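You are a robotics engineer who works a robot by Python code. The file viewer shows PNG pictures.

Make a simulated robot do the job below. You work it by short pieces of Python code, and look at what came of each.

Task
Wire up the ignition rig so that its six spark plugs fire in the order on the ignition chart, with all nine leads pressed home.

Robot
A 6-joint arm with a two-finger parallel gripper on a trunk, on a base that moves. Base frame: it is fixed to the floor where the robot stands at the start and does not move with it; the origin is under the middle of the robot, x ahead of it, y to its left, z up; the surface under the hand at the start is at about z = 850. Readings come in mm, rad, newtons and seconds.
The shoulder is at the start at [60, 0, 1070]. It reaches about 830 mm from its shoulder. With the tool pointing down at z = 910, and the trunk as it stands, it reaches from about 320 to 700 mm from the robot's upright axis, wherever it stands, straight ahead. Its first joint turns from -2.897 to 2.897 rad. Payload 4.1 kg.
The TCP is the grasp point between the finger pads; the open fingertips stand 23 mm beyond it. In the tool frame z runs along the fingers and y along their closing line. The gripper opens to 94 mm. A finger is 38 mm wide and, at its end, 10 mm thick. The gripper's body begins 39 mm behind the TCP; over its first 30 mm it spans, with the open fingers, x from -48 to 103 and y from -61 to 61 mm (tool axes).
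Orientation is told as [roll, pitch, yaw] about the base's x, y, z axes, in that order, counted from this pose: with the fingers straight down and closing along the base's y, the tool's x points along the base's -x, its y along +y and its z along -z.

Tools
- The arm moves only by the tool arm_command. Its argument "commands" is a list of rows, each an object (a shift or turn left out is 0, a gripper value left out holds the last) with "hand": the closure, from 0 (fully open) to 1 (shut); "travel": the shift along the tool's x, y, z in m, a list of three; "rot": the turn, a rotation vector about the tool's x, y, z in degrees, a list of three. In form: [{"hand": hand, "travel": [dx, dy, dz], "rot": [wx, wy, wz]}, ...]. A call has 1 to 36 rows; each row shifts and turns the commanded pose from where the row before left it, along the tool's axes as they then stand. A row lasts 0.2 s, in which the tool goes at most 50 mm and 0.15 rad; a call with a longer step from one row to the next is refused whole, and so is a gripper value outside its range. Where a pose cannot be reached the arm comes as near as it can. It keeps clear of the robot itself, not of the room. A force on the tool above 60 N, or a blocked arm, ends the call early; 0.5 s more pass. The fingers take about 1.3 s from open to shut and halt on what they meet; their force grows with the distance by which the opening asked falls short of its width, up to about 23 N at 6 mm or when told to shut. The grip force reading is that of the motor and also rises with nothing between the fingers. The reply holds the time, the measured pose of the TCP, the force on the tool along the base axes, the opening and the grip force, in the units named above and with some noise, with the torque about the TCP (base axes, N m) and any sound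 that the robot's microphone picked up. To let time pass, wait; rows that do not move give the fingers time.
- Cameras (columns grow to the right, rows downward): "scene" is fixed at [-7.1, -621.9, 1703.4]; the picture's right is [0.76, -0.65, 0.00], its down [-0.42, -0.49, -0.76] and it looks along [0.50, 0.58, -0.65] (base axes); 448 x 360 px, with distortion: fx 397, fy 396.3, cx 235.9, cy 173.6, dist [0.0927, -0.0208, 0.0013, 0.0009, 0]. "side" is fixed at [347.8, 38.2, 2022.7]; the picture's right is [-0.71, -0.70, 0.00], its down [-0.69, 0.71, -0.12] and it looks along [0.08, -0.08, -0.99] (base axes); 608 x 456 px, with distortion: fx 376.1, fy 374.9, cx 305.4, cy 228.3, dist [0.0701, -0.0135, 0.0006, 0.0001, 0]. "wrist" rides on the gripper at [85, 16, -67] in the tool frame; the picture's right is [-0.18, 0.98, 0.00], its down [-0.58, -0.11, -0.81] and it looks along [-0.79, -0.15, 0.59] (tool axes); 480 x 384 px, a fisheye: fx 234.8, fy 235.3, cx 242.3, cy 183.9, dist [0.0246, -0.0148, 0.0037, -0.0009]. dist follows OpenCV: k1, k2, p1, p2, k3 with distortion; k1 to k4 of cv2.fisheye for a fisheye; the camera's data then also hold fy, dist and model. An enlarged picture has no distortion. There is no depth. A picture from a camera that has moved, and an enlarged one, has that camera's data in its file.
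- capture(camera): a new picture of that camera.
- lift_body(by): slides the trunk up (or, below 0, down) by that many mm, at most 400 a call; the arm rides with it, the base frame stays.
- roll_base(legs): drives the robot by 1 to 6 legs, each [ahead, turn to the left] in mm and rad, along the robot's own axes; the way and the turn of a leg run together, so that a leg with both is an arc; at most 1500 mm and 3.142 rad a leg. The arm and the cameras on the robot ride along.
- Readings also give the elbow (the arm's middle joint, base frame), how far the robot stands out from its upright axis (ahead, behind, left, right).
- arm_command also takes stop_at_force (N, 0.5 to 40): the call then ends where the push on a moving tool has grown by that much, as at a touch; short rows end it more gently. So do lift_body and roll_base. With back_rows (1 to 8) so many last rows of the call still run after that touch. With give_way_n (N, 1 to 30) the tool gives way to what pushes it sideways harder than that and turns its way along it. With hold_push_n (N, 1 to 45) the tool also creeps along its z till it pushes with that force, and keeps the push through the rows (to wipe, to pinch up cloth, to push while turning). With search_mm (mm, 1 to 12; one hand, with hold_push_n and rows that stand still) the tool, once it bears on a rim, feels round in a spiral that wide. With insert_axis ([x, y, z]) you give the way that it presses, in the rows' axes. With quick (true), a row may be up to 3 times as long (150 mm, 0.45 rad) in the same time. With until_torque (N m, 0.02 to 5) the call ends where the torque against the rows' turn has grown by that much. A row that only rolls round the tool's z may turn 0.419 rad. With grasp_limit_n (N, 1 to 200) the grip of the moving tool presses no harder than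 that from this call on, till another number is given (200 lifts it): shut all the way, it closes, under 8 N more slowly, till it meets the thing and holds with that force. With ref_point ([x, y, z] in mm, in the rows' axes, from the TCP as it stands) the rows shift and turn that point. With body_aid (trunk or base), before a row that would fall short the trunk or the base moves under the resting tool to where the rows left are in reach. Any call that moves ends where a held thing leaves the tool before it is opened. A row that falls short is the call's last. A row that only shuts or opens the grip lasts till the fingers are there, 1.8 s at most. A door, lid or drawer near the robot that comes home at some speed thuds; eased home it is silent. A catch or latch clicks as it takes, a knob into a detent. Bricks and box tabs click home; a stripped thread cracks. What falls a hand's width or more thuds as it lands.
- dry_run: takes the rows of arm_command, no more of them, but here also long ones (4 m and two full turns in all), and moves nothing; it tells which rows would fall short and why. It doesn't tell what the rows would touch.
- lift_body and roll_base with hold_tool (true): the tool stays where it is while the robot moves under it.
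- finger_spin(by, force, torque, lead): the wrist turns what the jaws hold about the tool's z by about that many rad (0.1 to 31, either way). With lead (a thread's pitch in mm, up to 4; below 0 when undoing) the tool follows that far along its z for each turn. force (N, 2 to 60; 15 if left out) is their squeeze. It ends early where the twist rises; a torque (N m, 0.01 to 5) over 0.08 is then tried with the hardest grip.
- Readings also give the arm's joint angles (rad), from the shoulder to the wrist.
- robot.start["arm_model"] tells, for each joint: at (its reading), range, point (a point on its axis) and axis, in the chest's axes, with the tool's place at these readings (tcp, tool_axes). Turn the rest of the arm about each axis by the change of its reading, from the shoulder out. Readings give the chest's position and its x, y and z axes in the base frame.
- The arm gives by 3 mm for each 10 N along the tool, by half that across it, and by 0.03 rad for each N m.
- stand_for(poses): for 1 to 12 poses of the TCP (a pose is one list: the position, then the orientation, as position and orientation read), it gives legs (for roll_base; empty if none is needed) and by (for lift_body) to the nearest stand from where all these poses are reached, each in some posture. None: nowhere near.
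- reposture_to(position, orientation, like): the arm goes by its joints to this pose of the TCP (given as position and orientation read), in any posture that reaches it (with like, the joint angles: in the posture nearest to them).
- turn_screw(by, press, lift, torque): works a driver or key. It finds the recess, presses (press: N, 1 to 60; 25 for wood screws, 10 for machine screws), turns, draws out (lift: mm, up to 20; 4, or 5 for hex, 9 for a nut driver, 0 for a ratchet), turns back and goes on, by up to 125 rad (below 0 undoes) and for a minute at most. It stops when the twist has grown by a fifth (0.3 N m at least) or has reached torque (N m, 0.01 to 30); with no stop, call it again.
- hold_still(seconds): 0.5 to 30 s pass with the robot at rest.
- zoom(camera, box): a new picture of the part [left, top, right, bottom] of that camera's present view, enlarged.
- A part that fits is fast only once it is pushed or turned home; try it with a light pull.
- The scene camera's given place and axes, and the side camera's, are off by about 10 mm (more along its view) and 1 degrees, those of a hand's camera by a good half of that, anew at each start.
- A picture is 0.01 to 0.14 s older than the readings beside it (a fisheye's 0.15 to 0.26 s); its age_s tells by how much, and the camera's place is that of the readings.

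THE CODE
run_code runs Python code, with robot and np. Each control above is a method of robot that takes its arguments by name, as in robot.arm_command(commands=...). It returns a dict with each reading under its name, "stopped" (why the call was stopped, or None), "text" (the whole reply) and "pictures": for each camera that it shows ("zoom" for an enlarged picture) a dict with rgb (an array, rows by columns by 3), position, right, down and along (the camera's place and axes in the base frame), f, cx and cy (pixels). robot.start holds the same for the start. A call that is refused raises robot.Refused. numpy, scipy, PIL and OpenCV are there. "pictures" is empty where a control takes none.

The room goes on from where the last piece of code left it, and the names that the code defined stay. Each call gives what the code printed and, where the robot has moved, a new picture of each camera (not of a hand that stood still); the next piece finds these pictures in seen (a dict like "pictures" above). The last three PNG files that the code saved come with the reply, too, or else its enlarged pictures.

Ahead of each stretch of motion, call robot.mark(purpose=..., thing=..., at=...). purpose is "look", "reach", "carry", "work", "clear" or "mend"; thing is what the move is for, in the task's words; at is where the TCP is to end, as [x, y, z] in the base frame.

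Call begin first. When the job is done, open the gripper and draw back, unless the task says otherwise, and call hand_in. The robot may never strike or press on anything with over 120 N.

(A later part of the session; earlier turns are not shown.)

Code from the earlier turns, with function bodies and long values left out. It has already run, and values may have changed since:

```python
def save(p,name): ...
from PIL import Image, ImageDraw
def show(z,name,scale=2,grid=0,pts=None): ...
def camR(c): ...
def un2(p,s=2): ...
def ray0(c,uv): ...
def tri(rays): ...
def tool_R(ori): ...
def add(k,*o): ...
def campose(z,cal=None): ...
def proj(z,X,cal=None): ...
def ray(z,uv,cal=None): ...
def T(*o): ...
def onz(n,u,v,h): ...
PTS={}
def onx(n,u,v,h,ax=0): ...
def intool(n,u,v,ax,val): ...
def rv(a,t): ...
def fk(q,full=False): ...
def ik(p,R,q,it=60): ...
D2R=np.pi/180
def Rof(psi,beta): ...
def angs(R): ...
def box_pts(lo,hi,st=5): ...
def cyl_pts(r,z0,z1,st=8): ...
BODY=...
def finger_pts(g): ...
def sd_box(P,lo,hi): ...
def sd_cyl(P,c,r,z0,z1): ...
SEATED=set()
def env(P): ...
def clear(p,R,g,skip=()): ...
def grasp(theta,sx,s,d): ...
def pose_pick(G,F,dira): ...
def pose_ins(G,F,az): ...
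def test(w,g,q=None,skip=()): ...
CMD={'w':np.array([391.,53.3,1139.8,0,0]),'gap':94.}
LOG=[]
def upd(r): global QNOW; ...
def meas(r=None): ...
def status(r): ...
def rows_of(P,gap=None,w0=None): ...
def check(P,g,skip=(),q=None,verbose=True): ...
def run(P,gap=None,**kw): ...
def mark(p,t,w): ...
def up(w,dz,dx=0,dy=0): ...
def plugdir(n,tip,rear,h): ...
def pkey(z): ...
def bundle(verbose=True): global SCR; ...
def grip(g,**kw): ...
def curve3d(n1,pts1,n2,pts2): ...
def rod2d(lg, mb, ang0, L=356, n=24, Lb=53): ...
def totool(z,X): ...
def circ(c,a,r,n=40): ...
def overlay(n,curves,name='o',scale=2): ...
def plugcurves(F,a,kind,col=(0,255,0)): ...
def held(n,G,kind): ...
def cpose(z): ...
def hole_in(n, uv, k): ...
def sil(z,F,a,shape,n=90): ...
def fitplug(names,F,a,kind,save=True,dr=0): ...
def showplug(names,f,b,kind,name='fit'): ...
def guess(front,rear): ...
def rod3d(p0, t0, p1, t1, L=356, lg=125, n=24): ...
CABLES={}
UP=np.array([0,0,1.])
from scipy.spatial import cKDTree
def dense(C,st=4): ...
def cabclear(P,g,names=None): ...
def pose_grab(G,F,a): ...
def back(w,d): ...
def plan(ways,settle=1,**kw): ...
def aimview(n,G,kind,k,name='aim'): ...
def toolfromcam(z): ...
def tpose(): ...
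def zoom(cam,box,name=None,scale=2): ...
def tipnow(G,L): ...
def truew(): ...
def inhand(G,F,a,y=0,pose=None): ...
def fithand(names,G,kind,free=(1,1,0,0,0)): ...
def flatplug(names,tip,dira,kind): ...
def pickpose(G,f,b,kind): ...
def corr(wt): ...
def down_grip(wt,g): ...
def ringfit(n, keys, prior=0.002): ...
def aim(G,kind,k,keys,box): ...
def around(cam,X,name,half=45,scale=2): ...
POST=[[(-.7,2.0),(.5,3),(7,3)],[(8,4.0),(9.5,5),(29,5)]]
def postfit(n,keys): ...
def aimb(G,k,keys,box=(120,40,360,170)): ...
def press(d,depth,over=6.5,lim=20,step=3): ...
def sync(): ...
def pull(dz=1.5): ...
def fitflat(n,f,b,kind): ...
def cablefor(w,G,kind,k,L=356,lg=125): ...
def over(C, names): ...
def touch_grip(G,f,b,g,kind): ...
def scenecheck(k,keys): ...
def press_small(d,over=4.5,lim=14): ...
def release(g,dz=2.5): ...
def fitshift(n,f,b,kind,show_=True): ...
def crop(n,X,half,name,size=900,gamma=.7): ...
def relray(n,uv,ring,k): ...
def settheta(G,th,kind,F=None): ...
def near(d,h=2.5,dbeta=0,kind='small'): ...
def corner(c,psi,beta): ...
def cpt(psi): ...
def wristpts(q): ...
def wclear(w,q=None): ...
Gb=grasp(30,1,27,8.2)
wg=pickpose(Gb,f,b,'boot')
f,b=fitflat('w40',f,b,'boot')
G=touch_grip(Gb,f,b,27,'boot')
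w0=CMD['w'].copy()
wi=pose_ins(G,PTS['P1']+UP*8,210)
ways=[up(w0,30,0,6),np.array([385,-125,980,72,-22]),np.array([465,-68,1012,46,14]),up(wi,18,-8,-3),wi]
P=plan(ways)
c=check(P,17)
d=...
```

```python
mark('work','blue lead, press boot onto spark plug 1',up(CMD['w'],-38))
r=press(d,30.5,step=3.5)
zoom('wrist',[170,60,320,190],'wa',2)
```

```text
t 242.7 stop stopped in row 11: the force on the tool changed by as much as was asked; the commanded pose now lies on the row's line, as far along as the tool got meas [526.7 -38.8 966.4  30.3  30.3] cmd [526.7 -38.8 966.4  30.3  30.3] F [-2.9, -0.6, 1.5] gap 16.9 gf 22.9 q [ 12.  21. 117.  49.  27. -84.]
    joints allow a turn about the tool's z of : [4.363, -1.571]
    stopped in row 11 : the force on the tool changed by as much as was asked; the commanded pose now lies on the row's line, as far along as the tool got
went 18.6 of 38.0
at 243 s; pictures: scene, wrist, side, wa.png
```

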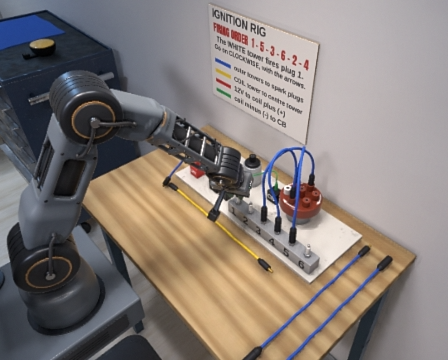

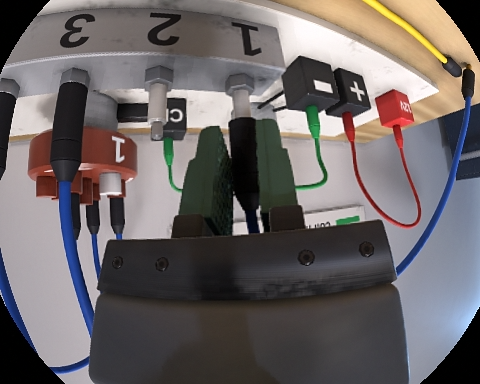

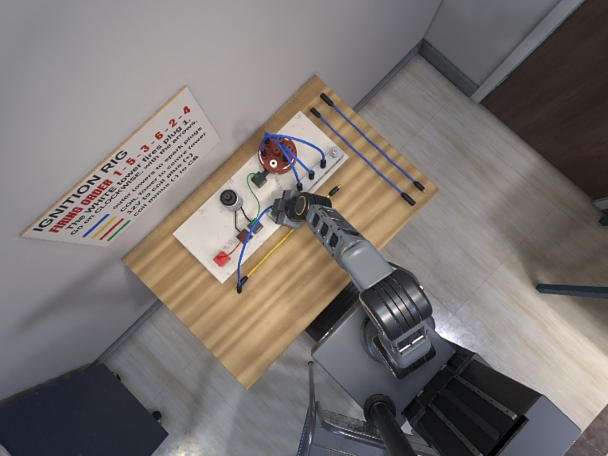

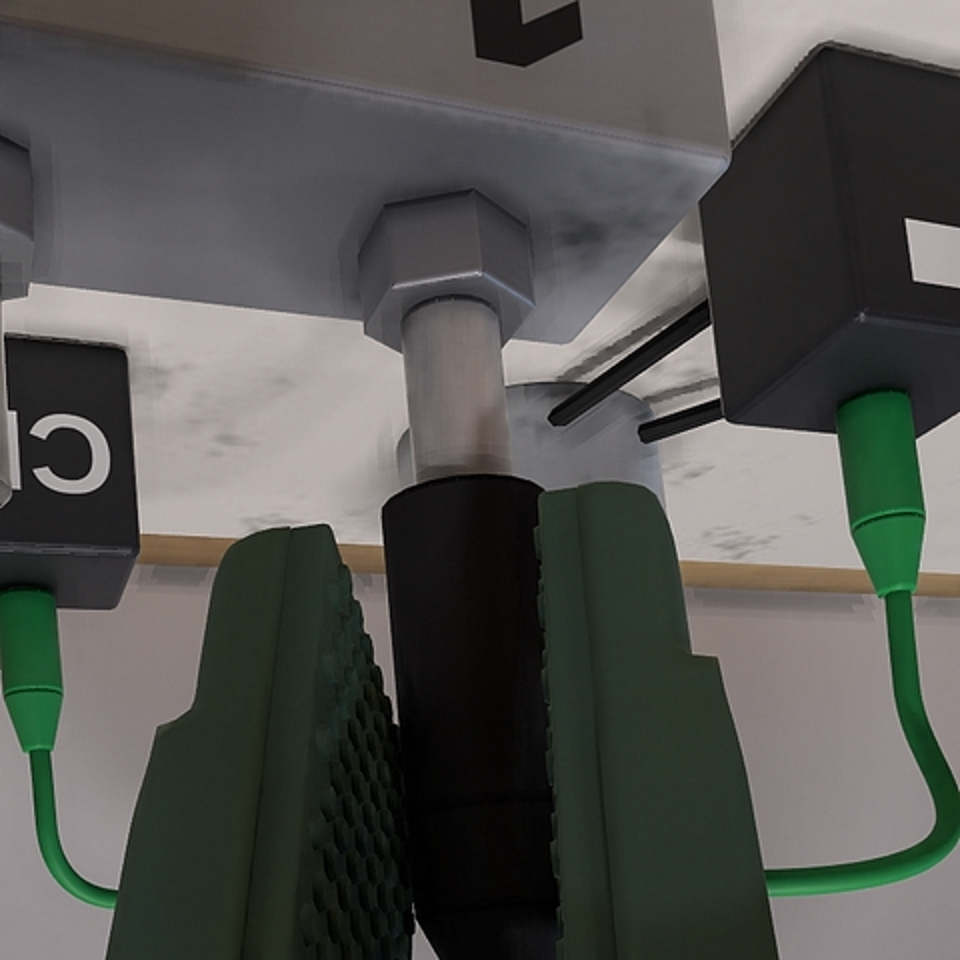

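```python
print(POST)
zoom('wrist',[190,80,310,220],'wh',0); G1=fithand(['wh'],G,'boot',free=(1,1,1,1,0)); overlay('wh',held('wh',G1,'boot'),'o1')
z=zoom('wrist',(120,40,360,170),'wa',0); x=postfit('wa',['P2']); F=z['tp']+z['tR']@G['F']; print('F-post',F-(PTS['P1']+x), 'tilt',np.degrees((z['tR']@G['a'])[:2]))
overlay('wa',plugcurves(F,z['tR']@G['a'],'boot')+[(circ(PTS[j]+x-UP*s,UP,r),(255,255,0)) for j in ['P1','P2'] for sh in POST for s,r in sh[1:]],'aim')
around('scene',PTS['P1']+[0,0,0],'s46',30,0); crop('s46',PTS['P1']+[0,0,-8],30,'k4')
for r in LOG[-1:]: print(r['text'])
```

```text
[[(-0.7, 2.0), (0.5, 3), (7, 3)], [(8, 4.0), (9.5, 5), (29, 5)]]
in hand F [ 2.4 -0.3 42.7] theta 32.2 moved [-0.1  0.7  1.5 -0.7]
post shift [-0.8  0.7  0.6] [1.]
F-post [  1.2  -0.2 -11.1] tilt [0.  0.3]
t: 242.7
position: [526.7, -38.8, 966.4]
orientation: [0.004, -0.528, 0.526]
wrist_force: [-2.9, -0.6, 1.5]
moment: [0.03, 0.09, 0.06]
finger_gap: 16.9
gripper_force: 22.9
joint angles: [0.215, 0.374, 0.0, 2.037, 0.852, 0.475, -1.463]
elbow: [205.2, -29.7, 1346.1]
joints allow a turn about the tool's z of: [4.363, -1.571]
trunk travel left (down, up): [-499.0, 91.0]
robot x, y, heading: [-0.3, 0.6, -0.001]
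stands out: [560.0, 255.0, 273.0, 268.0]
chest position: [-0.7, 0.3, 1069.6]
chest axes: [[1.0, -0.0001, 0.0003], [0.0001, 1.0, -0.0001], [-0.0003, 0.0001, 1.0]]
stopped in row 11: the force on the tool changed by as much as was asked; the commanded pose now lies on the row's line, as far along as the tool got
at 243 s; pictures: o1.png, aim.png, k4.png
```

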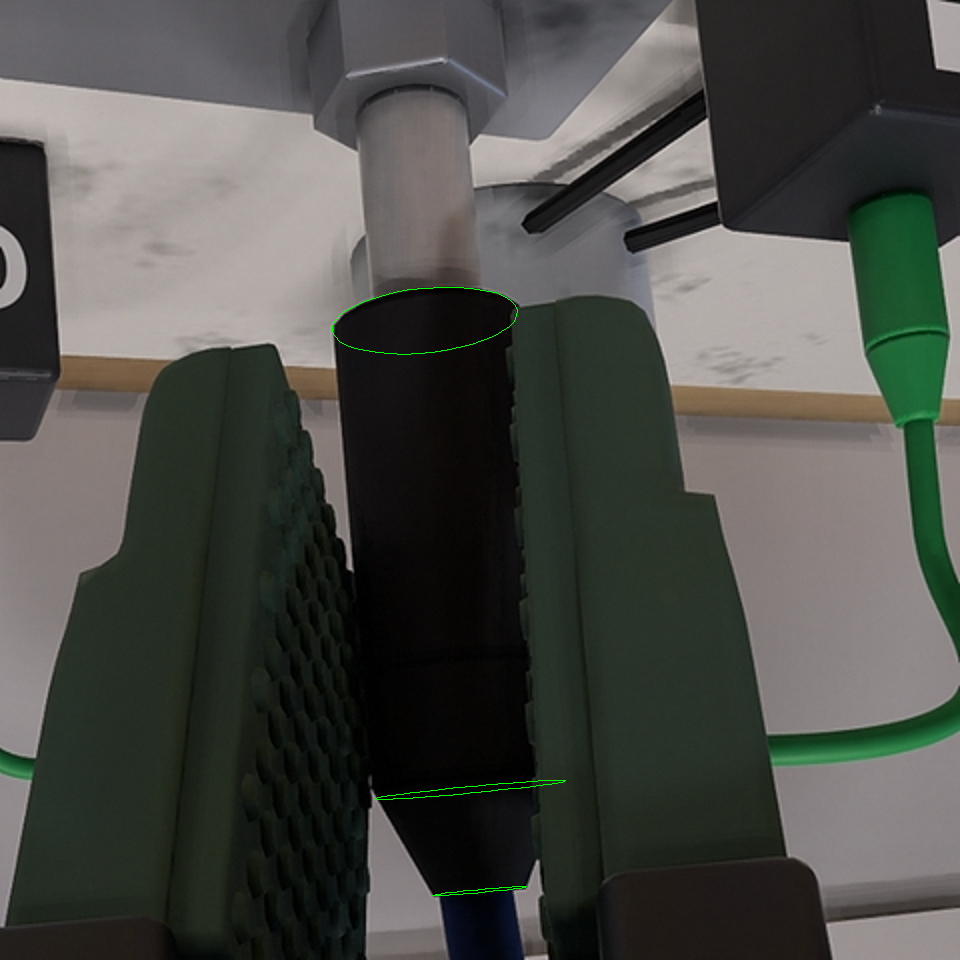

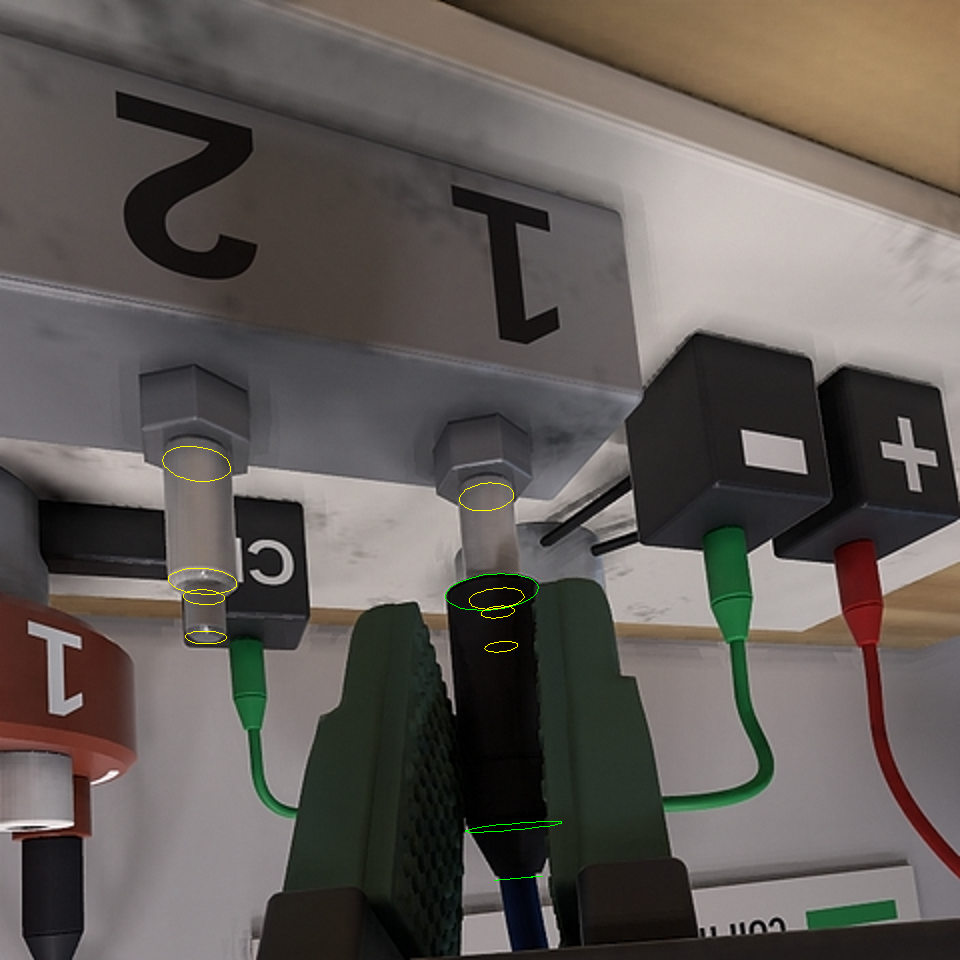

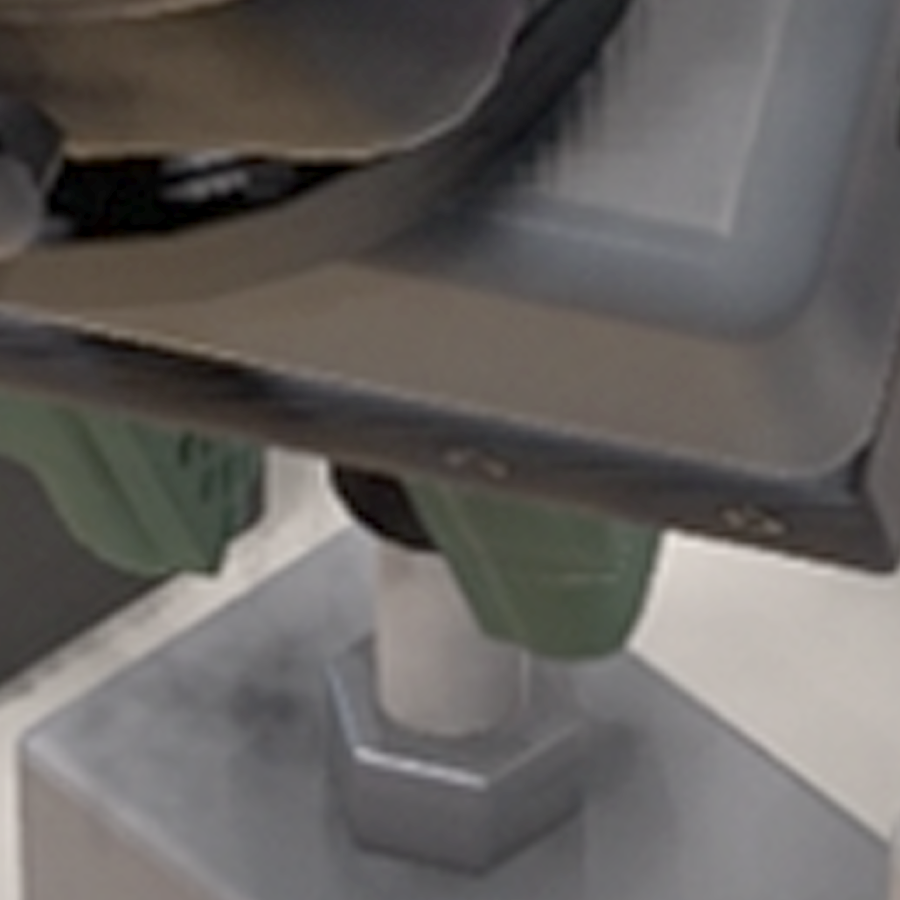

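```python
w=CMD['w']+[-1.0,-.1,0,0,0]
z0=tpose()[0][2]; tot=19.4+6.5
zs=[0,0.5,2]+list(np.linspace(4.5,tot,8))+[tot]*2
r=run(np.array([up(w,-v) for v in zs]),stop_at_force=20); print('went',z0-tpose()[0][2])
zoom('wrist',[170,60,320,190],'wa',2)
```

```text
t 245.4 stop None meas [526.8 -39.4 946.2  30.1  30.7] cmd [525.7 -38.9 940.5  30.3  30.3] F [-1.7, 1.4, 12.1] gap 16.9 gf 23.3 q [ 12.  24. 118.  55.  25. -91.]
    mean force : [-1.9, 0.68, 12.32]
    joints allow a turn about the tool's z of : [4.538, -1.396]
    heard : snap
went 19.90724926320479
at 245 s; pictures: scene, wrist, side, wa.png
```

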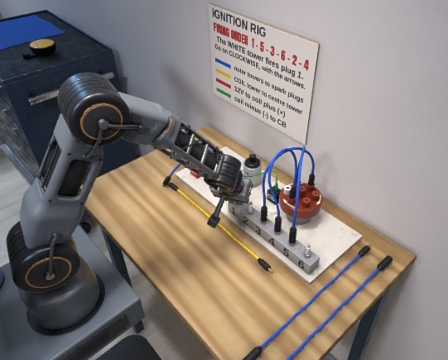

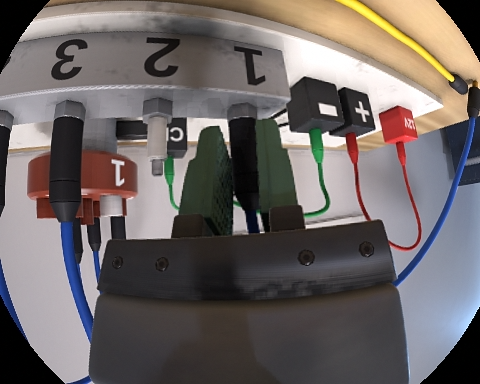

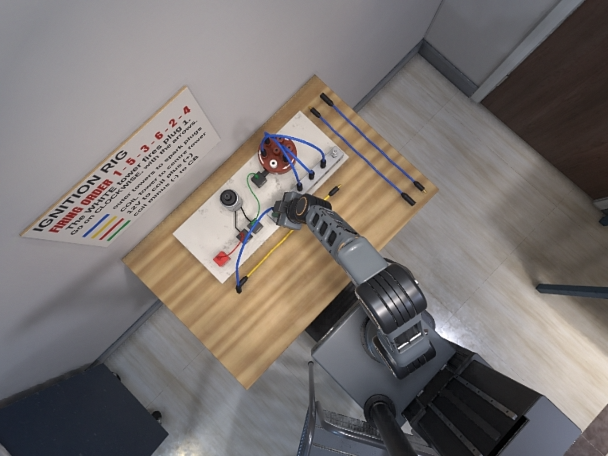

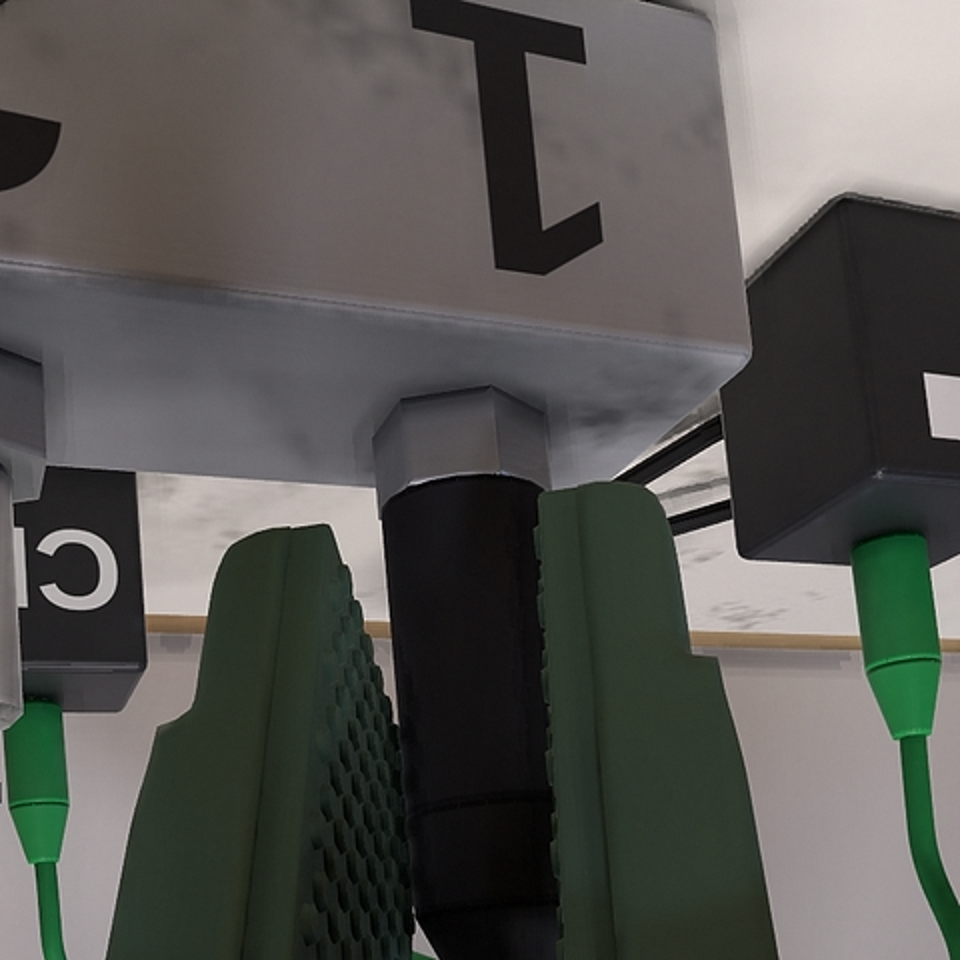

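```python
SEATED.add('P1')
pull()
w0=CMD['w'].copy()
ways=[back(w0,40),np.array([465,-50,1030,22,20]),np.array([410,50,1050,-12,2])]
P=plan(ways,settle=0); c=check(P,27,skip=('P1',)); cabclear(P,27,['B','E'])
mark('clear','blue lead, boot on spark plug 1',ways[1])
release(27,-1.2)
P=plan(ways,settle=0); r=run(P[:5],gap=27)
mark('reach','blue lead for plug 1, tower plug',[455,215,900])
r=run(P[5:],gap=27)
around('scene',(455,220,880),'s52',55,2); around('side',(455,220,880),'d52',55,1.6)
```

```text
t 246.3 stop None meas [527.2 -39.2 946.6  30.2  29.7] cmd [525.7 -38.9 948.   30.3  30.3] F [-2.9, -1.2, -6.0] gap 16.9 gf 22.8 q [ 12.  24. 117.  52.  25. -88.]
    mean force : [0.13, -0.48, -4.9]
    joints allow a turn about the tool's z of : [4.538, -1.396]
rose by 0.5
rows 11 ikerr 0.000 limit margin [150.  85.  24. 113.  60.  85.] max dq 17 min|q6| 26 qend [ -9.   2. 121.  -1.  55.  21.] clear [(13.8, 'finger', 'P2', 0), (22.3, 'finger', 'P2', 1), (57.4, 'finger', 'P2', 2)]
E [64, 67, 79, 89, 97, 111, 130, 152, 175, 192, 200]
B [28, 29, 42, 57, 72, 90, 110, 130, 151, 166, 173]
t 246.7 stop None meas [527.2 -39.2 946.6  30.2  29.7] cmd [525.7 -38.9 946.8  30.3  30.3] F [-0.9, -0.1, -3.9] gap 16.9 gf 22.8 q [ 12.  24. 117.  52.  25. -88.]
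    joints allow a turn about the tool's z of : [4.538, -1.396]
t 247.7 stop None meas [526.1 -39.4 948.2  30.2  30.3] cmd [525.7 -38.9 946.8  30.3  30.3] F [0.8, -0.6, -0.6] gap 26.8 gf 0.1 q [ 12.  24. 117.  54.  25. -89.]
    mean force : [-0.79, -0.29, -1.79]
    joints allow a turn about the tool's z of : [4.538, -1.396]
t 249.3 stop None meas [ 455.6  -44.2 1036.3   18.4   17. ] cmd [ 454.8  -47.6 1034.9   18.5   17.1] F [-0.2, -0.6, 0.4] gap 26.8 gf 0.0 q [ 10.   4. 122.  12.  39. -37.]
    joints allow a turn about the tool's z of : [3.665, -2.269]
t 250.9 stop None meas [ 411.1   52.5 1052.4  -12.4    2.1] cmd [ 410.   50. 1050.  -12.    2.] F [0.2, -0.2, -0.8] gap 26.8 gf 0.2 q [ -9.   2. 121.  -1.  56.  22.]
    joints allow a turn about the tool's z of : [2.618, -3.316]
at 251 s; pictures: scene, wrist, side, s52.png, d52.png
```

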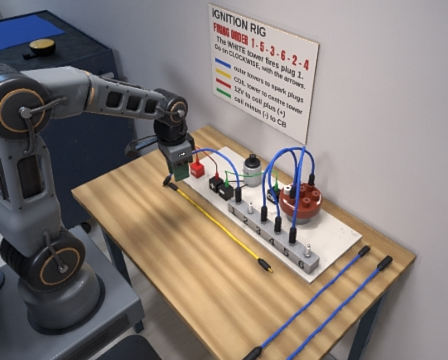

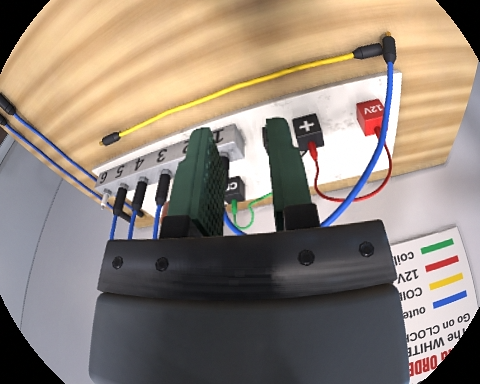

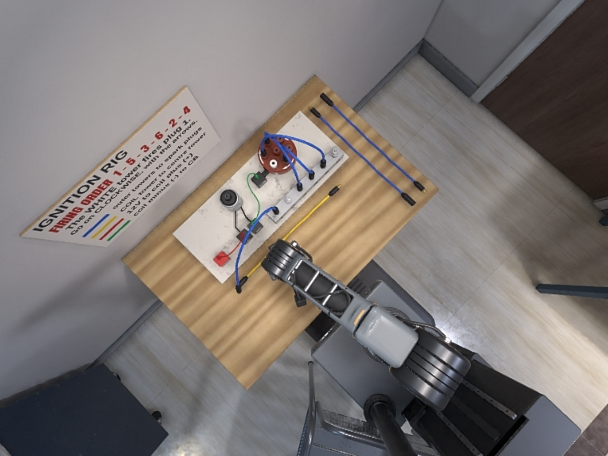

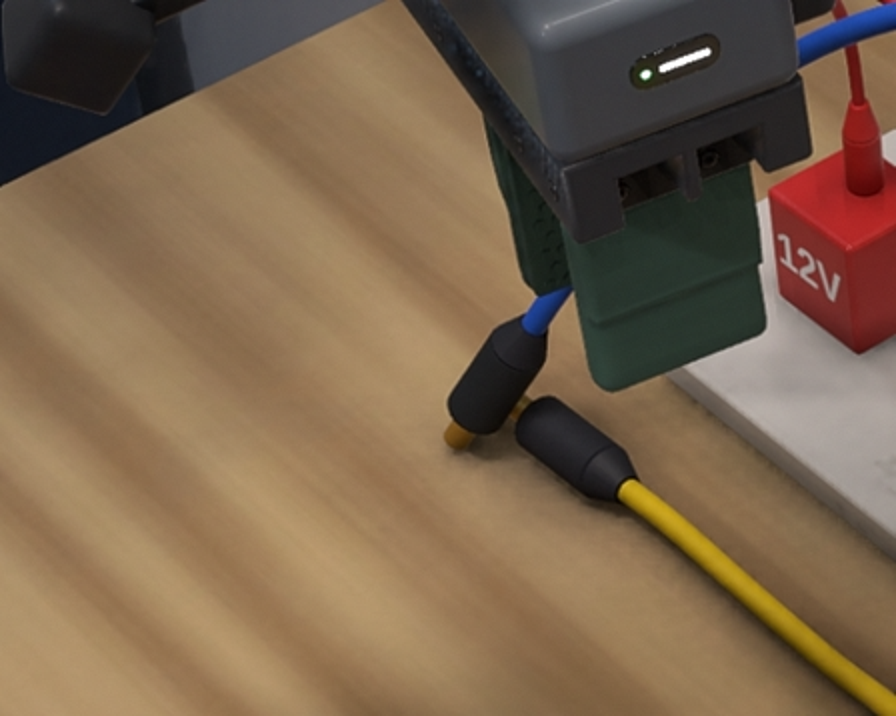

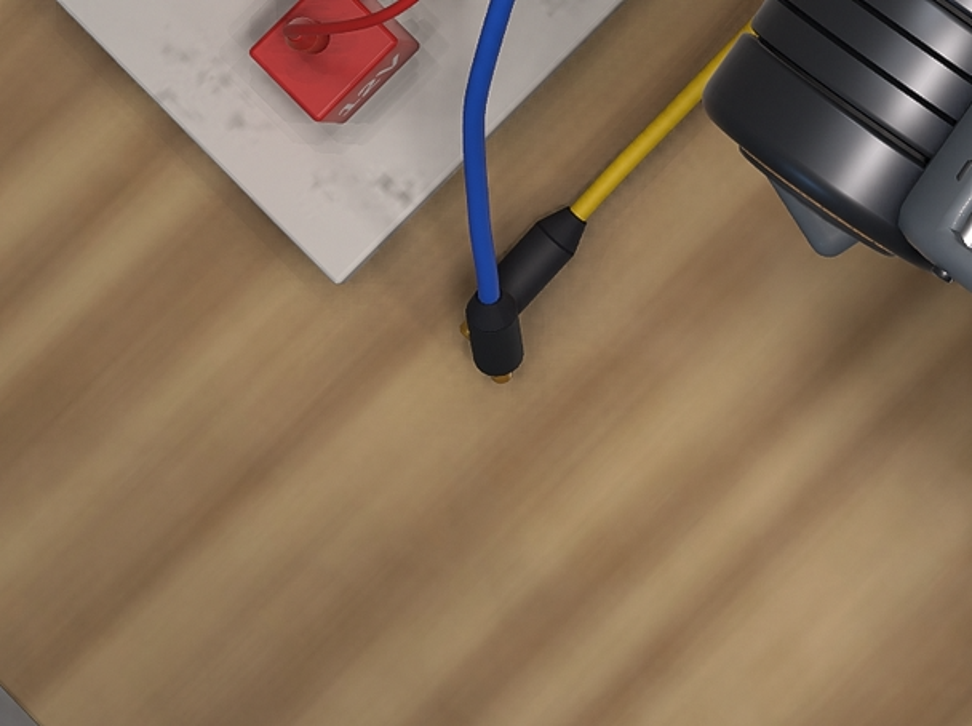

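```python
zoom('wrist',[355,20,425,90],'w52',0)
F0,a0=guess([('s52',473,412),('d52',499*1.25,358*1.25)],[('s52',535,328),('d52',488*1.25,302*1.25)])
f,b=fitplug(['s52','d52','w52'],F0,a0,'pin')
for th,s,dd in [(30,21,9),(33,21,10)]:
    Gp=grasp(th,1,s,dd); Gp['F'][1]=-.2; wg=pose_grab(Gp,f,b); print(th,wg,test(wg,26),wclear(wg)); cabclear([wg,back(wg,40)],26,['red'])
    for az in (55,62,70,78,86):
        w=pose_ins(Gp,PTS['W'],az); t=test(w,24,np.radians([-10,45,70,-30,70,90]),skip=('W',)); print('  ',az,t,wclear(w,np.radians(t[0]))[:2]); cabclear([w],24,['A','B','green'])
```

```text
guess len 36.2 [0.3 0.3] [1.2 1.2]
F [458.1 217.1 862.2] dir 130.1 dip 59.4 moved [ 0.1 -0.2  0.3  0.5  0.3] score 1.45
30 [458.1 217.5 898.9 -49.9  -0.6] ([-29, 34, 105, 1, 41, 78], np.float64(0.0), [(25.7, 'finger', 'table'), (27.2, 'finger', 'board'), (54.7, 'body', '12V'), (56.0, 'finger', '12V')]) [(69.1, 'cabred'), (98.3, '12V'), (140.3, 'PL'), (142.9, 'board')]
red [60, 60]
   55 ([3, 69, 28, -25, 99, 122], np.float64(0.0), [(-2.2, 'finger', 'A'), (11.8, 'cam', 'wall'), (12.7, 'finger', 'M'), (14.8, 'wrist', 'wall')]) [(39.6, 'wall'), (41.6, 'cabA')]
B [10]
A [0]
green [30]
   62 ([2, 63, 39, -27, 92, 118], np.float64(0.0), [(0.2, 'finger', 'A'), (13.8, 'finger', 'M'), (19.0, 'finger', 'cap'), (23.3, 'finger', 'E')]) [(44.0, 'cabA'), (48.9, 'wall')]
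B [16]
A [-1]
green [32]
   70 ([2, 58, 48, -29, 85, 114], np.float64(0.0), [(2.2, 'finger', 'A'), (15.1, 'finger', 'M'), (19.0, 'finger', 'cap'), (21.4, 'finger', 'E')]) [(46.8, 'cabA'), (53.7, 'cabB')]
B [24]
A [2]
green [34]
   78 ([1, 54, 56, -30, 78, 109], np.float64(0.0), [(3.8, 'finger', 'A'), (16.5, 'finger', 'M'), (19.0, 'finger', 'cap'), (19.7, 'finger', 'E')]) [(49.5, 'cabA'), (55.5, 'cabB')]
B [31]
A [6]
green [33]
   86 ([1, 50, 62, -32, 72, 104], np.float64(0.0), [(5.4, 'finger', 'A'), (17.7, 'finger', 'E'), (18.3, 'finger', 'M'), (19.0, 'finger', 'cap')]) [(51.9, 'cabA'), (55.8, 'cabB')]
B [39]
A [7]
green [31]
33 [457.9 217.7 897.4 -49.9   2.4] ([-30, 34, 105, -4, 40, 82], np.float64(0.0), [(23.6, 'finger', 'table'), (26.5, 'finger', 'board'), (56.4, 'body', '12V'), (56.4, 'finger', '12V')]) [(74.2, 'cabred'), (101.9, '12V'), (142.8, 'board'), (145.7, 'PL')]
red [62, 64]
   55 ([2, 72, 23, -28, 103, 121], np.float64(0.0), [(-2.4, 'finger', 'A'), (10.3, 'wrist', 'wall'), (11.1, 'cam', 'wall'), (11.8, 'finger', 'M')]) [(35.4, 'wall'), (44.8, 'cabA')]
B [12]
A [-2]
green [30]
   62 ([2, 65, 37, -29, 94, 118], np.float64(0.0), [(-0.0, 'finger', 'A'), (13.0, 'finger', 'M'), (17.3, 'finger', 'cap'), (22.4, 'finger', 'E')]) [(44.9, 'wall'), (47.4, 'cabA')]
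B [18]
A [0]
green [32]
   70 ([1, 59, 47, -31, 86, 115], np.float64(0.0), [(2.2, 'finger', 'A'), (14.5, 'finger', 'M'), (17.3, 'finger', 'cap'), (20.4, 'finger', 'E')]) [(50.2, 'cabA'), (57.6, 'wall')]
B [26]
A [4]
green [34]
   78 ([1, 55, 56, -33, 79, 110], np.float64(0.0), [(3.6, 'finger', 'A'), (16.0, 'finger', 'M'), (17.3, 'finger', 'cap'), (18.7, 'finger', 'E')]) [(53.1, 'cabA'), (60.9, 'cabB')]
B [33]
A [7]
green [32]
   86 ([1, 51, 63, -35, 72, 106], np.float64(0.0), [(5.2, 'finger', 'A'), (16.7, 'finger', 'E'), (17.3, 'finger', 'cap'), (17.7, 'finger', 'M')]) [(55.7, 'cabA'), (61.5, 'cabB')]
B [40]
A [7]
green [31]
at 251 s; pictures: fit.png
```

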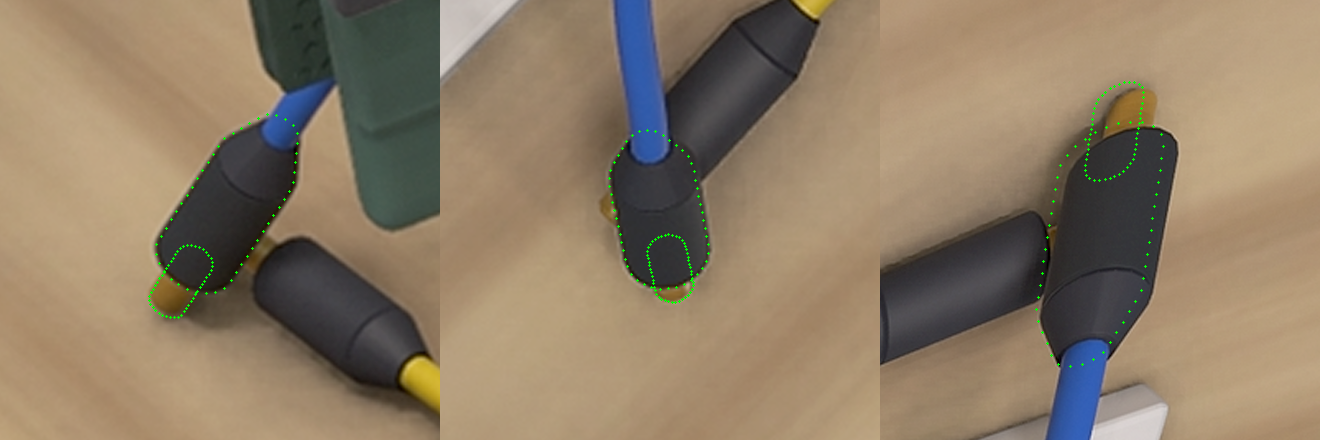

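```python
Gp=grasp(30,1,21,9); Gp['F'][1]=-.2; wg=pose_grab(Gp,f,b)
P=plan([np.array([418,170,1025,-38,0]),np.array([448,218,975,-50,-.6]),back(wg,38)]); c=check(P,26); cabclear(P,26,['red'])
mark('reach','blue lead for plug 1, tower plug',wg)
r=run(P,gap=27)
zoom('wrist',[190,50,310,190],'w53',0); around('scene',(458,217,880),'s52',40,0)
f,b=fitplug(['s52','w53','d52'],f,b,'pin')
```

```text
rows 10 ikerr 0.000 limit margin [135.  86.  26. 163.  59.  93.] max dq 12 min|q6| 46 qend [-29.  30. 104.   1.  46.  78.] clear [(58.0, 'finger', 'board', 8), (58.0, 'finger', 'board', 9), (66.1, 'finger', '12V', 7)]
red [131, 126, 119, 112, 106, 93, 74, 63, 60, 60]
t 253.3 stop None meas [459.4 219.4 935.6 -50.2  -0.7] cmd [458.3 217.2 936.9 -49.9  -0.6] F [1.0, -0.8, 0.0] gap 26.8 gf 0.1 q [-28.  30. 104.   1.  46.  78.]
    joints allow a turn about the tool's z of : [1.571, -4.363]
F [458.1 217.2 862.2] dir 124.4 dip 59.2 moved [-0.8 -0.5 -0.1  0.7 -0.7] score 1.46
at 253 s; pictures: scene, wrist, side, fit.png
```

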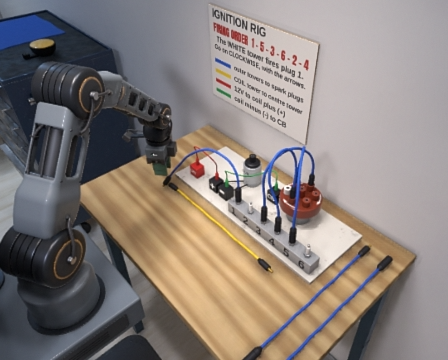

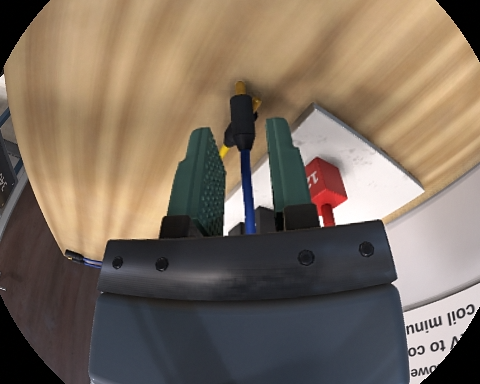

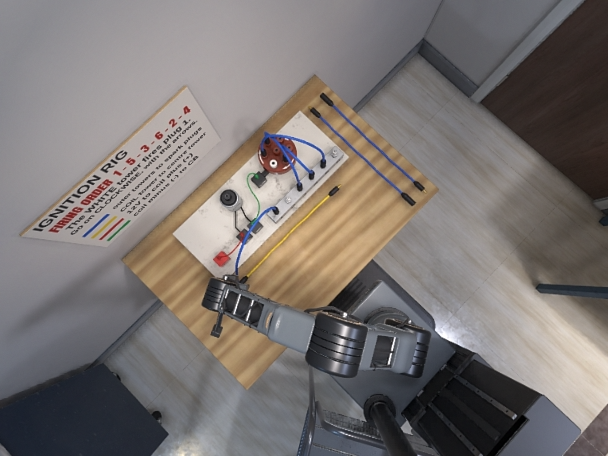

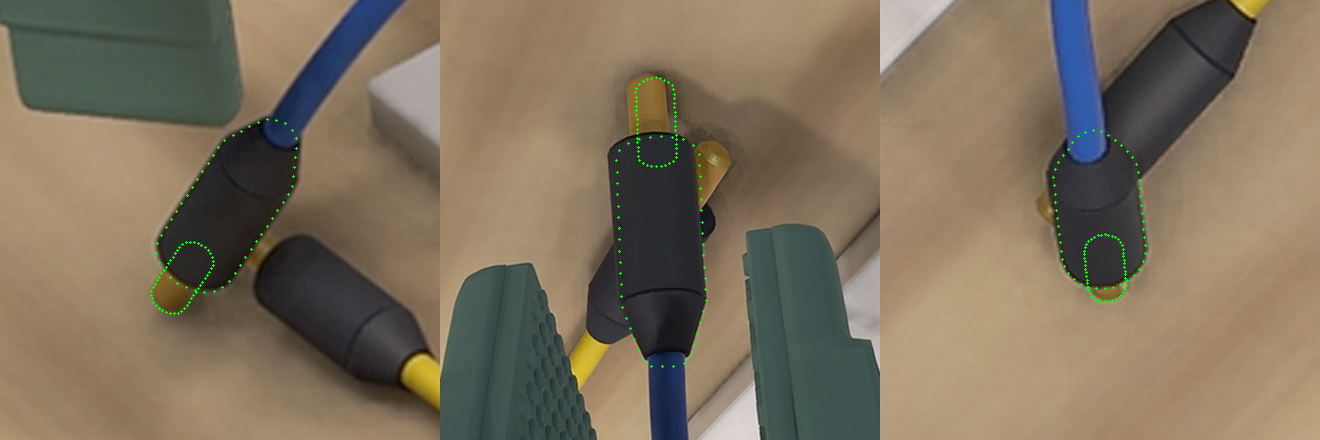

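```python
b=np.array([np.cos(130*D2R)*np.cos(59.4*D2R),np.sin(130*D2R)*np.cos(59.4*D2R),-np.sin(59.4*D2R)])
f,b=fitshift('w53',np.array([458.1,217.1,862.2]),b,'pin')
wg=pose_grab(Gp,f,b); print(wg)
r=down_grip(wg,26)
G=inhand(Gp,f,b,-.2)
zoom('wrist',[190,80,310,220],'wh',0); G=fithand(['wh'],G,'pin'); overlay('wh',held('wh',G,'pin'),'o1')
around('scene',(458,217,880),'s52',40,0); p,R=tpose(); showplug(['s52'],p+R@G['F'],R@G['a'],'pin')
```

```text
shifted F [456.5 217.3 862.2] dir 128.8 moved [-1.7  0.1 -0.4]
[456.5 217.7 898.9 -51.2  -0.6]
t 254.8 stop None meas [458.4 218.5 901.2 -51.3  -0.7] cmd [456.7 216.5 900.4 -51.2  -0.6] F [0.2, 1.0, 0.4] gap 26.8 gf 0.1 q [-28.  34. 104.   1.  42.  79.]
    joints allow a turn about the tool's z of : [1.571, -4.363]
t 255.5 stop None meas [458.3 218.6 901.1 -51.3  -0.7] cmd [456.7 216.5 900.4 -51.2  -0.6] F [-0.5, 0.2, -0.6] gap 14.9 gf 22.8 q [-28.  34. 104.   1.  42.  79.]
    mean force : [-0.05, -0.06, 0.03]
    joints allow a turn about the tool's z of : [1.571, -4.363]
off plane y -0.7, 0.1 deg
in hand F [ 0.9 -0.2 37.2] theta 29.8
in hand F [ 0.5  0.1 36.6] theta 29.8 moved [ 0.3 -0.7]
at 256 s; pictures: scene, wrist, side, o1.png, fit.png
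```

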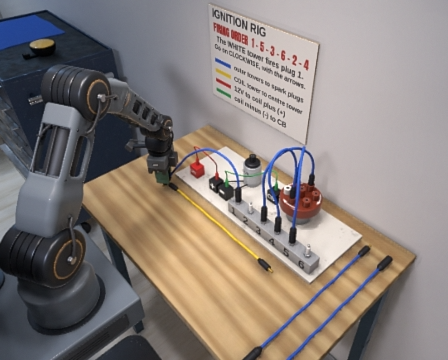

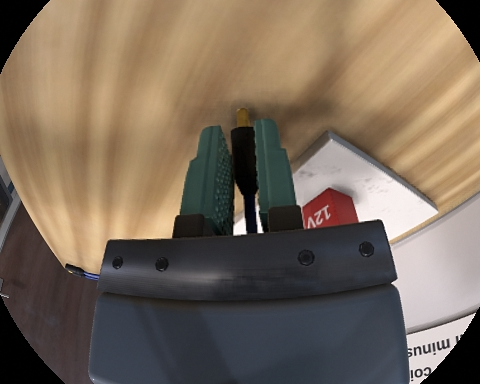

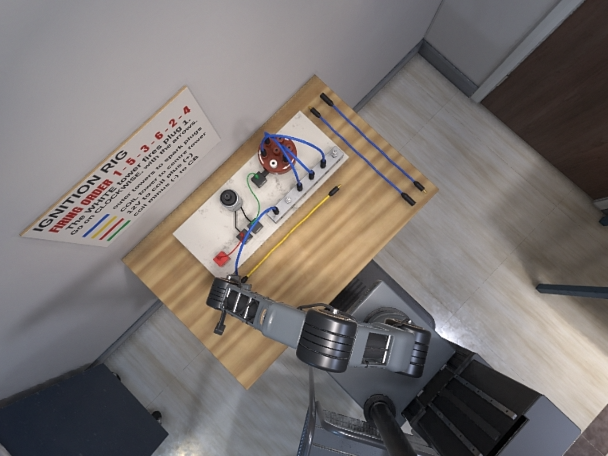

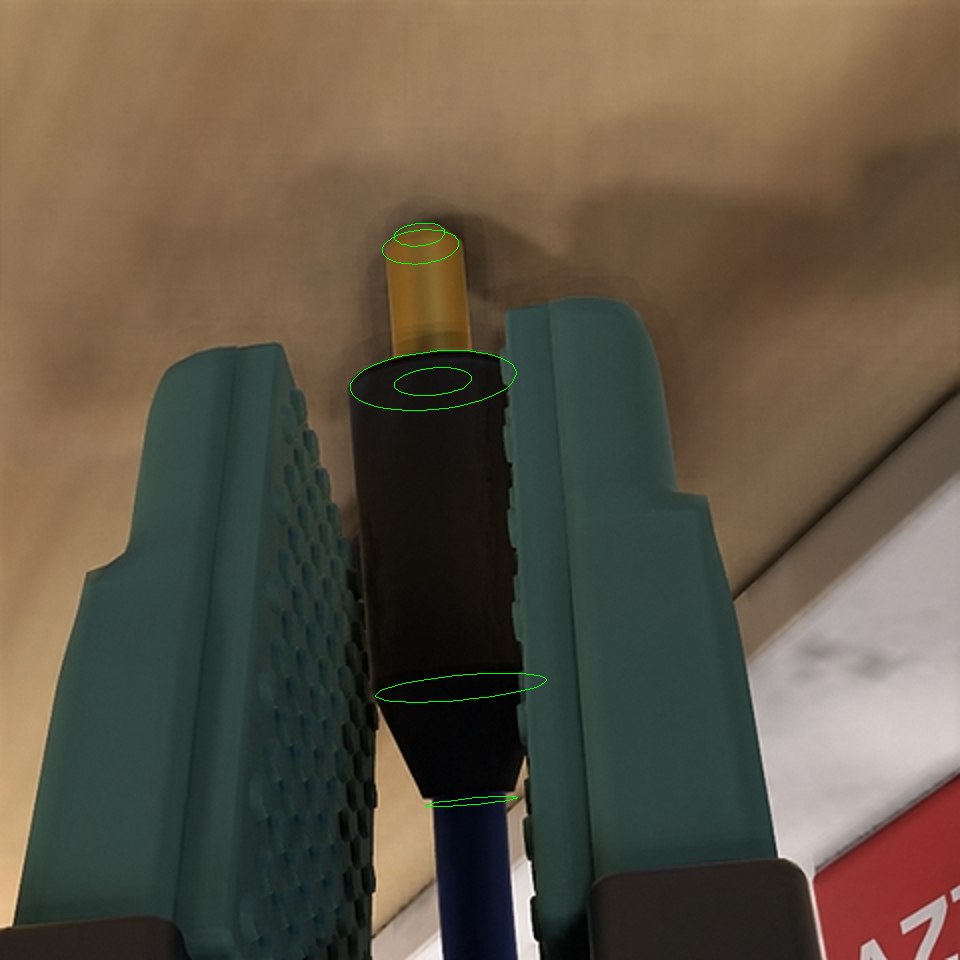

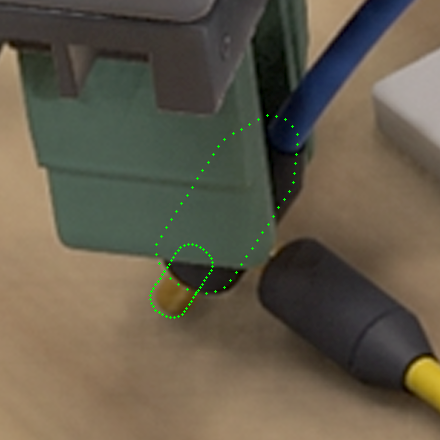

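```python
tiles=[]
for th in (30,33,36):
    Gt=settheta(G,th,'pin'); showplug(['s52'],p+R@Gt['F'],R@Gt['a'],'pin','t'); tiles.append(np.array(Image.open('t.png')))
Image.fromarray(np.hstack(tiles)).save('cmp.png')
Gt=settheta(G,33.5,'pin'); Gt=fithand(['wh'],Gt,'pin'); overlay('wh',held('wh',Gt,'pin'),'o1')
import os; os.remove('t.png')
```

```text
in hand F [-0.1 -0.3 37.3] theta 33.5 moved [-0.4  0.3]
at 256 s; pictures: cmp.png, o1.png
```

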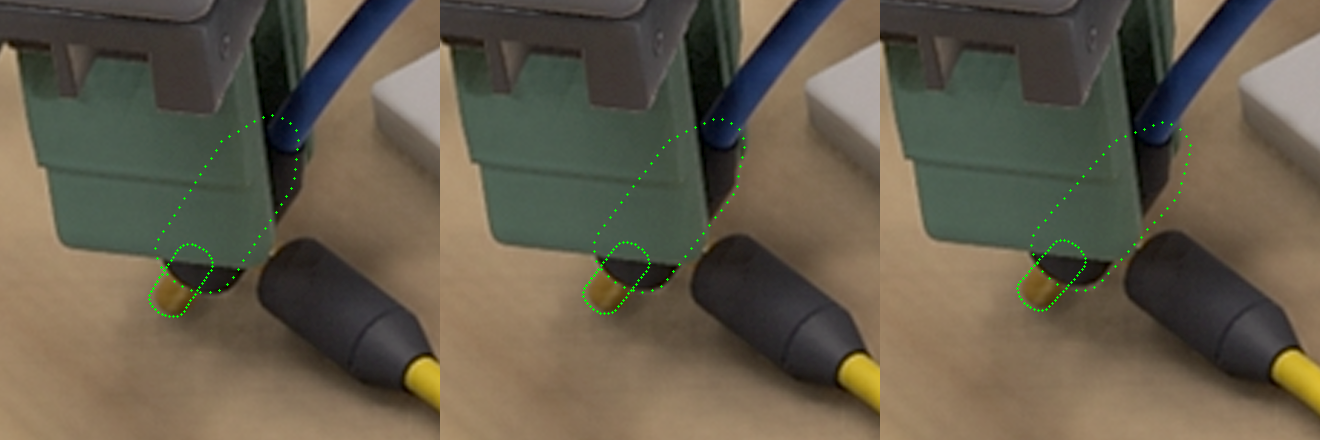

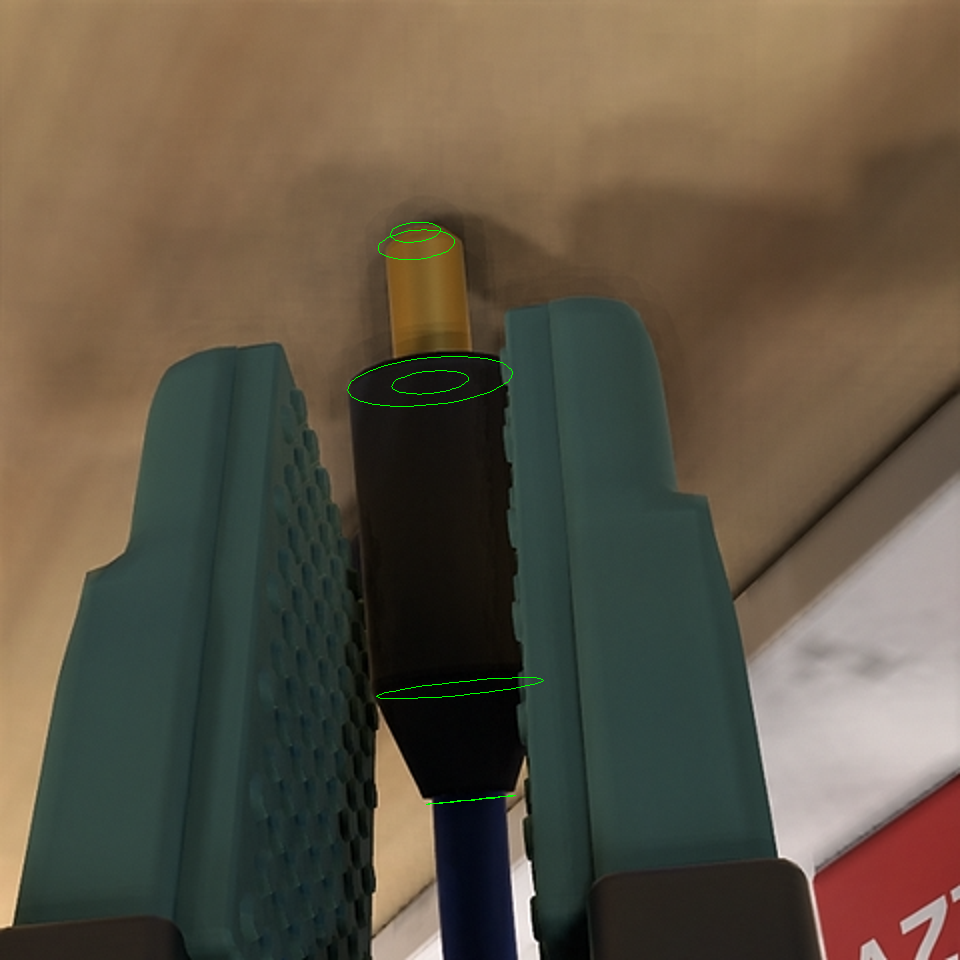

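```python
G=settheta(G,31.5,'pin'); G['F'][1]=.15
sync(); w0=CMD['w'].copy()
wi=pose_ins(G,PTS['W']+UP*(14+8),78); print(wi)
ways=[up(w0,45,2,-2),np.array([495,190,1045,-60,8]),np.array([580,100,1115,-80,20]),np.array([638,-40,1095,-98,29]),up(wi,22,0,3),wi]
P=plan(ways); c=check(P,15); cabclear(P,15); print(P.round())
for x in P[3::3]:
    C=cablefor(x,G,'pin','P1'); Pt=np.vstack([BODY[k] for k in('body','flange','cam','block')])
    dd=cKDTree(Pt).query((dense(C)-x[:3])@Rof(*x[3:]))[0]
    print(x[:3].round(),'span',round(np.linalg.norm(C[0]-C[-1])),'top',C[:,2].max().round(),'to hand %.0f'%(dd.min()-3.5),{k:round(cKDTree(dense(CABLES[k])).query(dense(C))[0].min()-7) for k in ('A','B','red')})
```

```text
[ 644.2 -103.3 1011.3 -102.    31.5]
rows 18 ikerr 0.000 limit margin [136.  65.  42. 133.  25.  64.] max dq 7 min|q6| 43 qend [  1.  53.  54. -31.  81. 108.] clear [(12.4, 'finger', 'A', 16), (12.4, 'finger', 'A', 17), (14.0, 'finger', 'A', 15)]
E [338, 335, 334, 335, 322, 304, 284, 261, 229, 193, 158, 123, 87, 55, 30, 24, 23, 23]
B [294, 296, 295, 289, 282, 270, 253, 229, 201, 170, 138, 108, 78, 53, 33, 26, 29, 29]
A [340, 340, 343, 334, 323, 307, 284, 253, 217, 179, 141, 103, 64, 29, 13, 9, 10, 10]
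red [60, 59, 59, 60, 46, 39, 48, 56, 67, 80, 101, 112, 123, 128, 130, 127, 125, 125]
green [148, 148, 152, 157, 146, 137, 131, 130, 127, 115, 112, 117, 99, 79, 61, 50, 44, 44]
[[ 458.  216.  912.  -51.   -1.]
 [ 460.  215.  937.  -51.   -1.]
 [ 465.  211.  974.  -52.    0.]
 [ 477.  203. 1009.  -55.    4.]
 [ 493.  192. 1042.  -59.    8.]
 [ 513.  175. 1069.  -64.   11.]
 [ 535.  154. 1091.  -69.   14.]
 [ 558.  129. 1107.  -75.   17.]
 [ 580.   99. 1115.  -80.   20.]
 [ 599.   66. 1113.  -85.   23.]
 [ 615.   32. 1110.  -90.   25.]
 [ 628.   -2. 1104.  -94.   27.]
 [ 638.  -38. 1096.  -98.   29.]
 [ 642.  -70. 1076. -100.   30.]
 [ 644.  -94. 1048. -102.   31.]
 [ 644. -102. 1024. -102.   32.]
 [ 644. -103. 1011. -102.   32.]
 [ 644. -103. 1011. -102.   32.]]
[ 477.  203. 1009.] span 228 top 1098.0 to hand 8 {'A': 158, 'B': 93, 'red': 64}
[ 535.  154. 1091.] span 211 top 1154.0 to hand 19 {'A': 144, 'B': 86, 'red': 71}
[ 599.   66. 1113.] span 185 top 1175.0 to hand 22 {'A': 128, 'B': 65, 'red': 114}
[ 638.  -38. 1096.] span 172 top 1170.0 to hand 8 {'A': 81, 'B': 79, 'red': 114}
[ 644. -102. 1024.] span 151 top 1134.0 to hand -2 {'A': 23, 'B': 30, 'red': 114}
at 256 s; pictures: none, as the robot has not moved
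```

```python
mark('carry','blue lead, plug to the white tower',wi)
r=run(P)
d=aim(G,'pin','W',['M'],[170,30,300,145])
around('scene',PTS['W']+[0,0,10],'s46',30,0); crop('s46',PTS['W']+[0,0,12],28,'k4'); around('scene',(600,-80,1040),'s50',150,2)
```

```text
t 259.3 stop None meas [ 642.9 -101.  1014.2 -102.3   31.8] cmd [ 644.2 -103.3 1011.3 -102.    31.5] F [0.1, -0.7, -0.6] gap 14.9 gf 23.1 q [  1.  53.  54. -32.  81. 109.]
    joints allow a turn about the tool's z of : [1.047, -4.887]
ring shift [ 0.6  0.3 -2.1] [0.4 1.5]
offset [  2.2  -1.3 -13.6] tilt [ 0.  -0.4]
at 259 s; pictures: scene, wrist, side, aim.png, k4.png, s50.png
```

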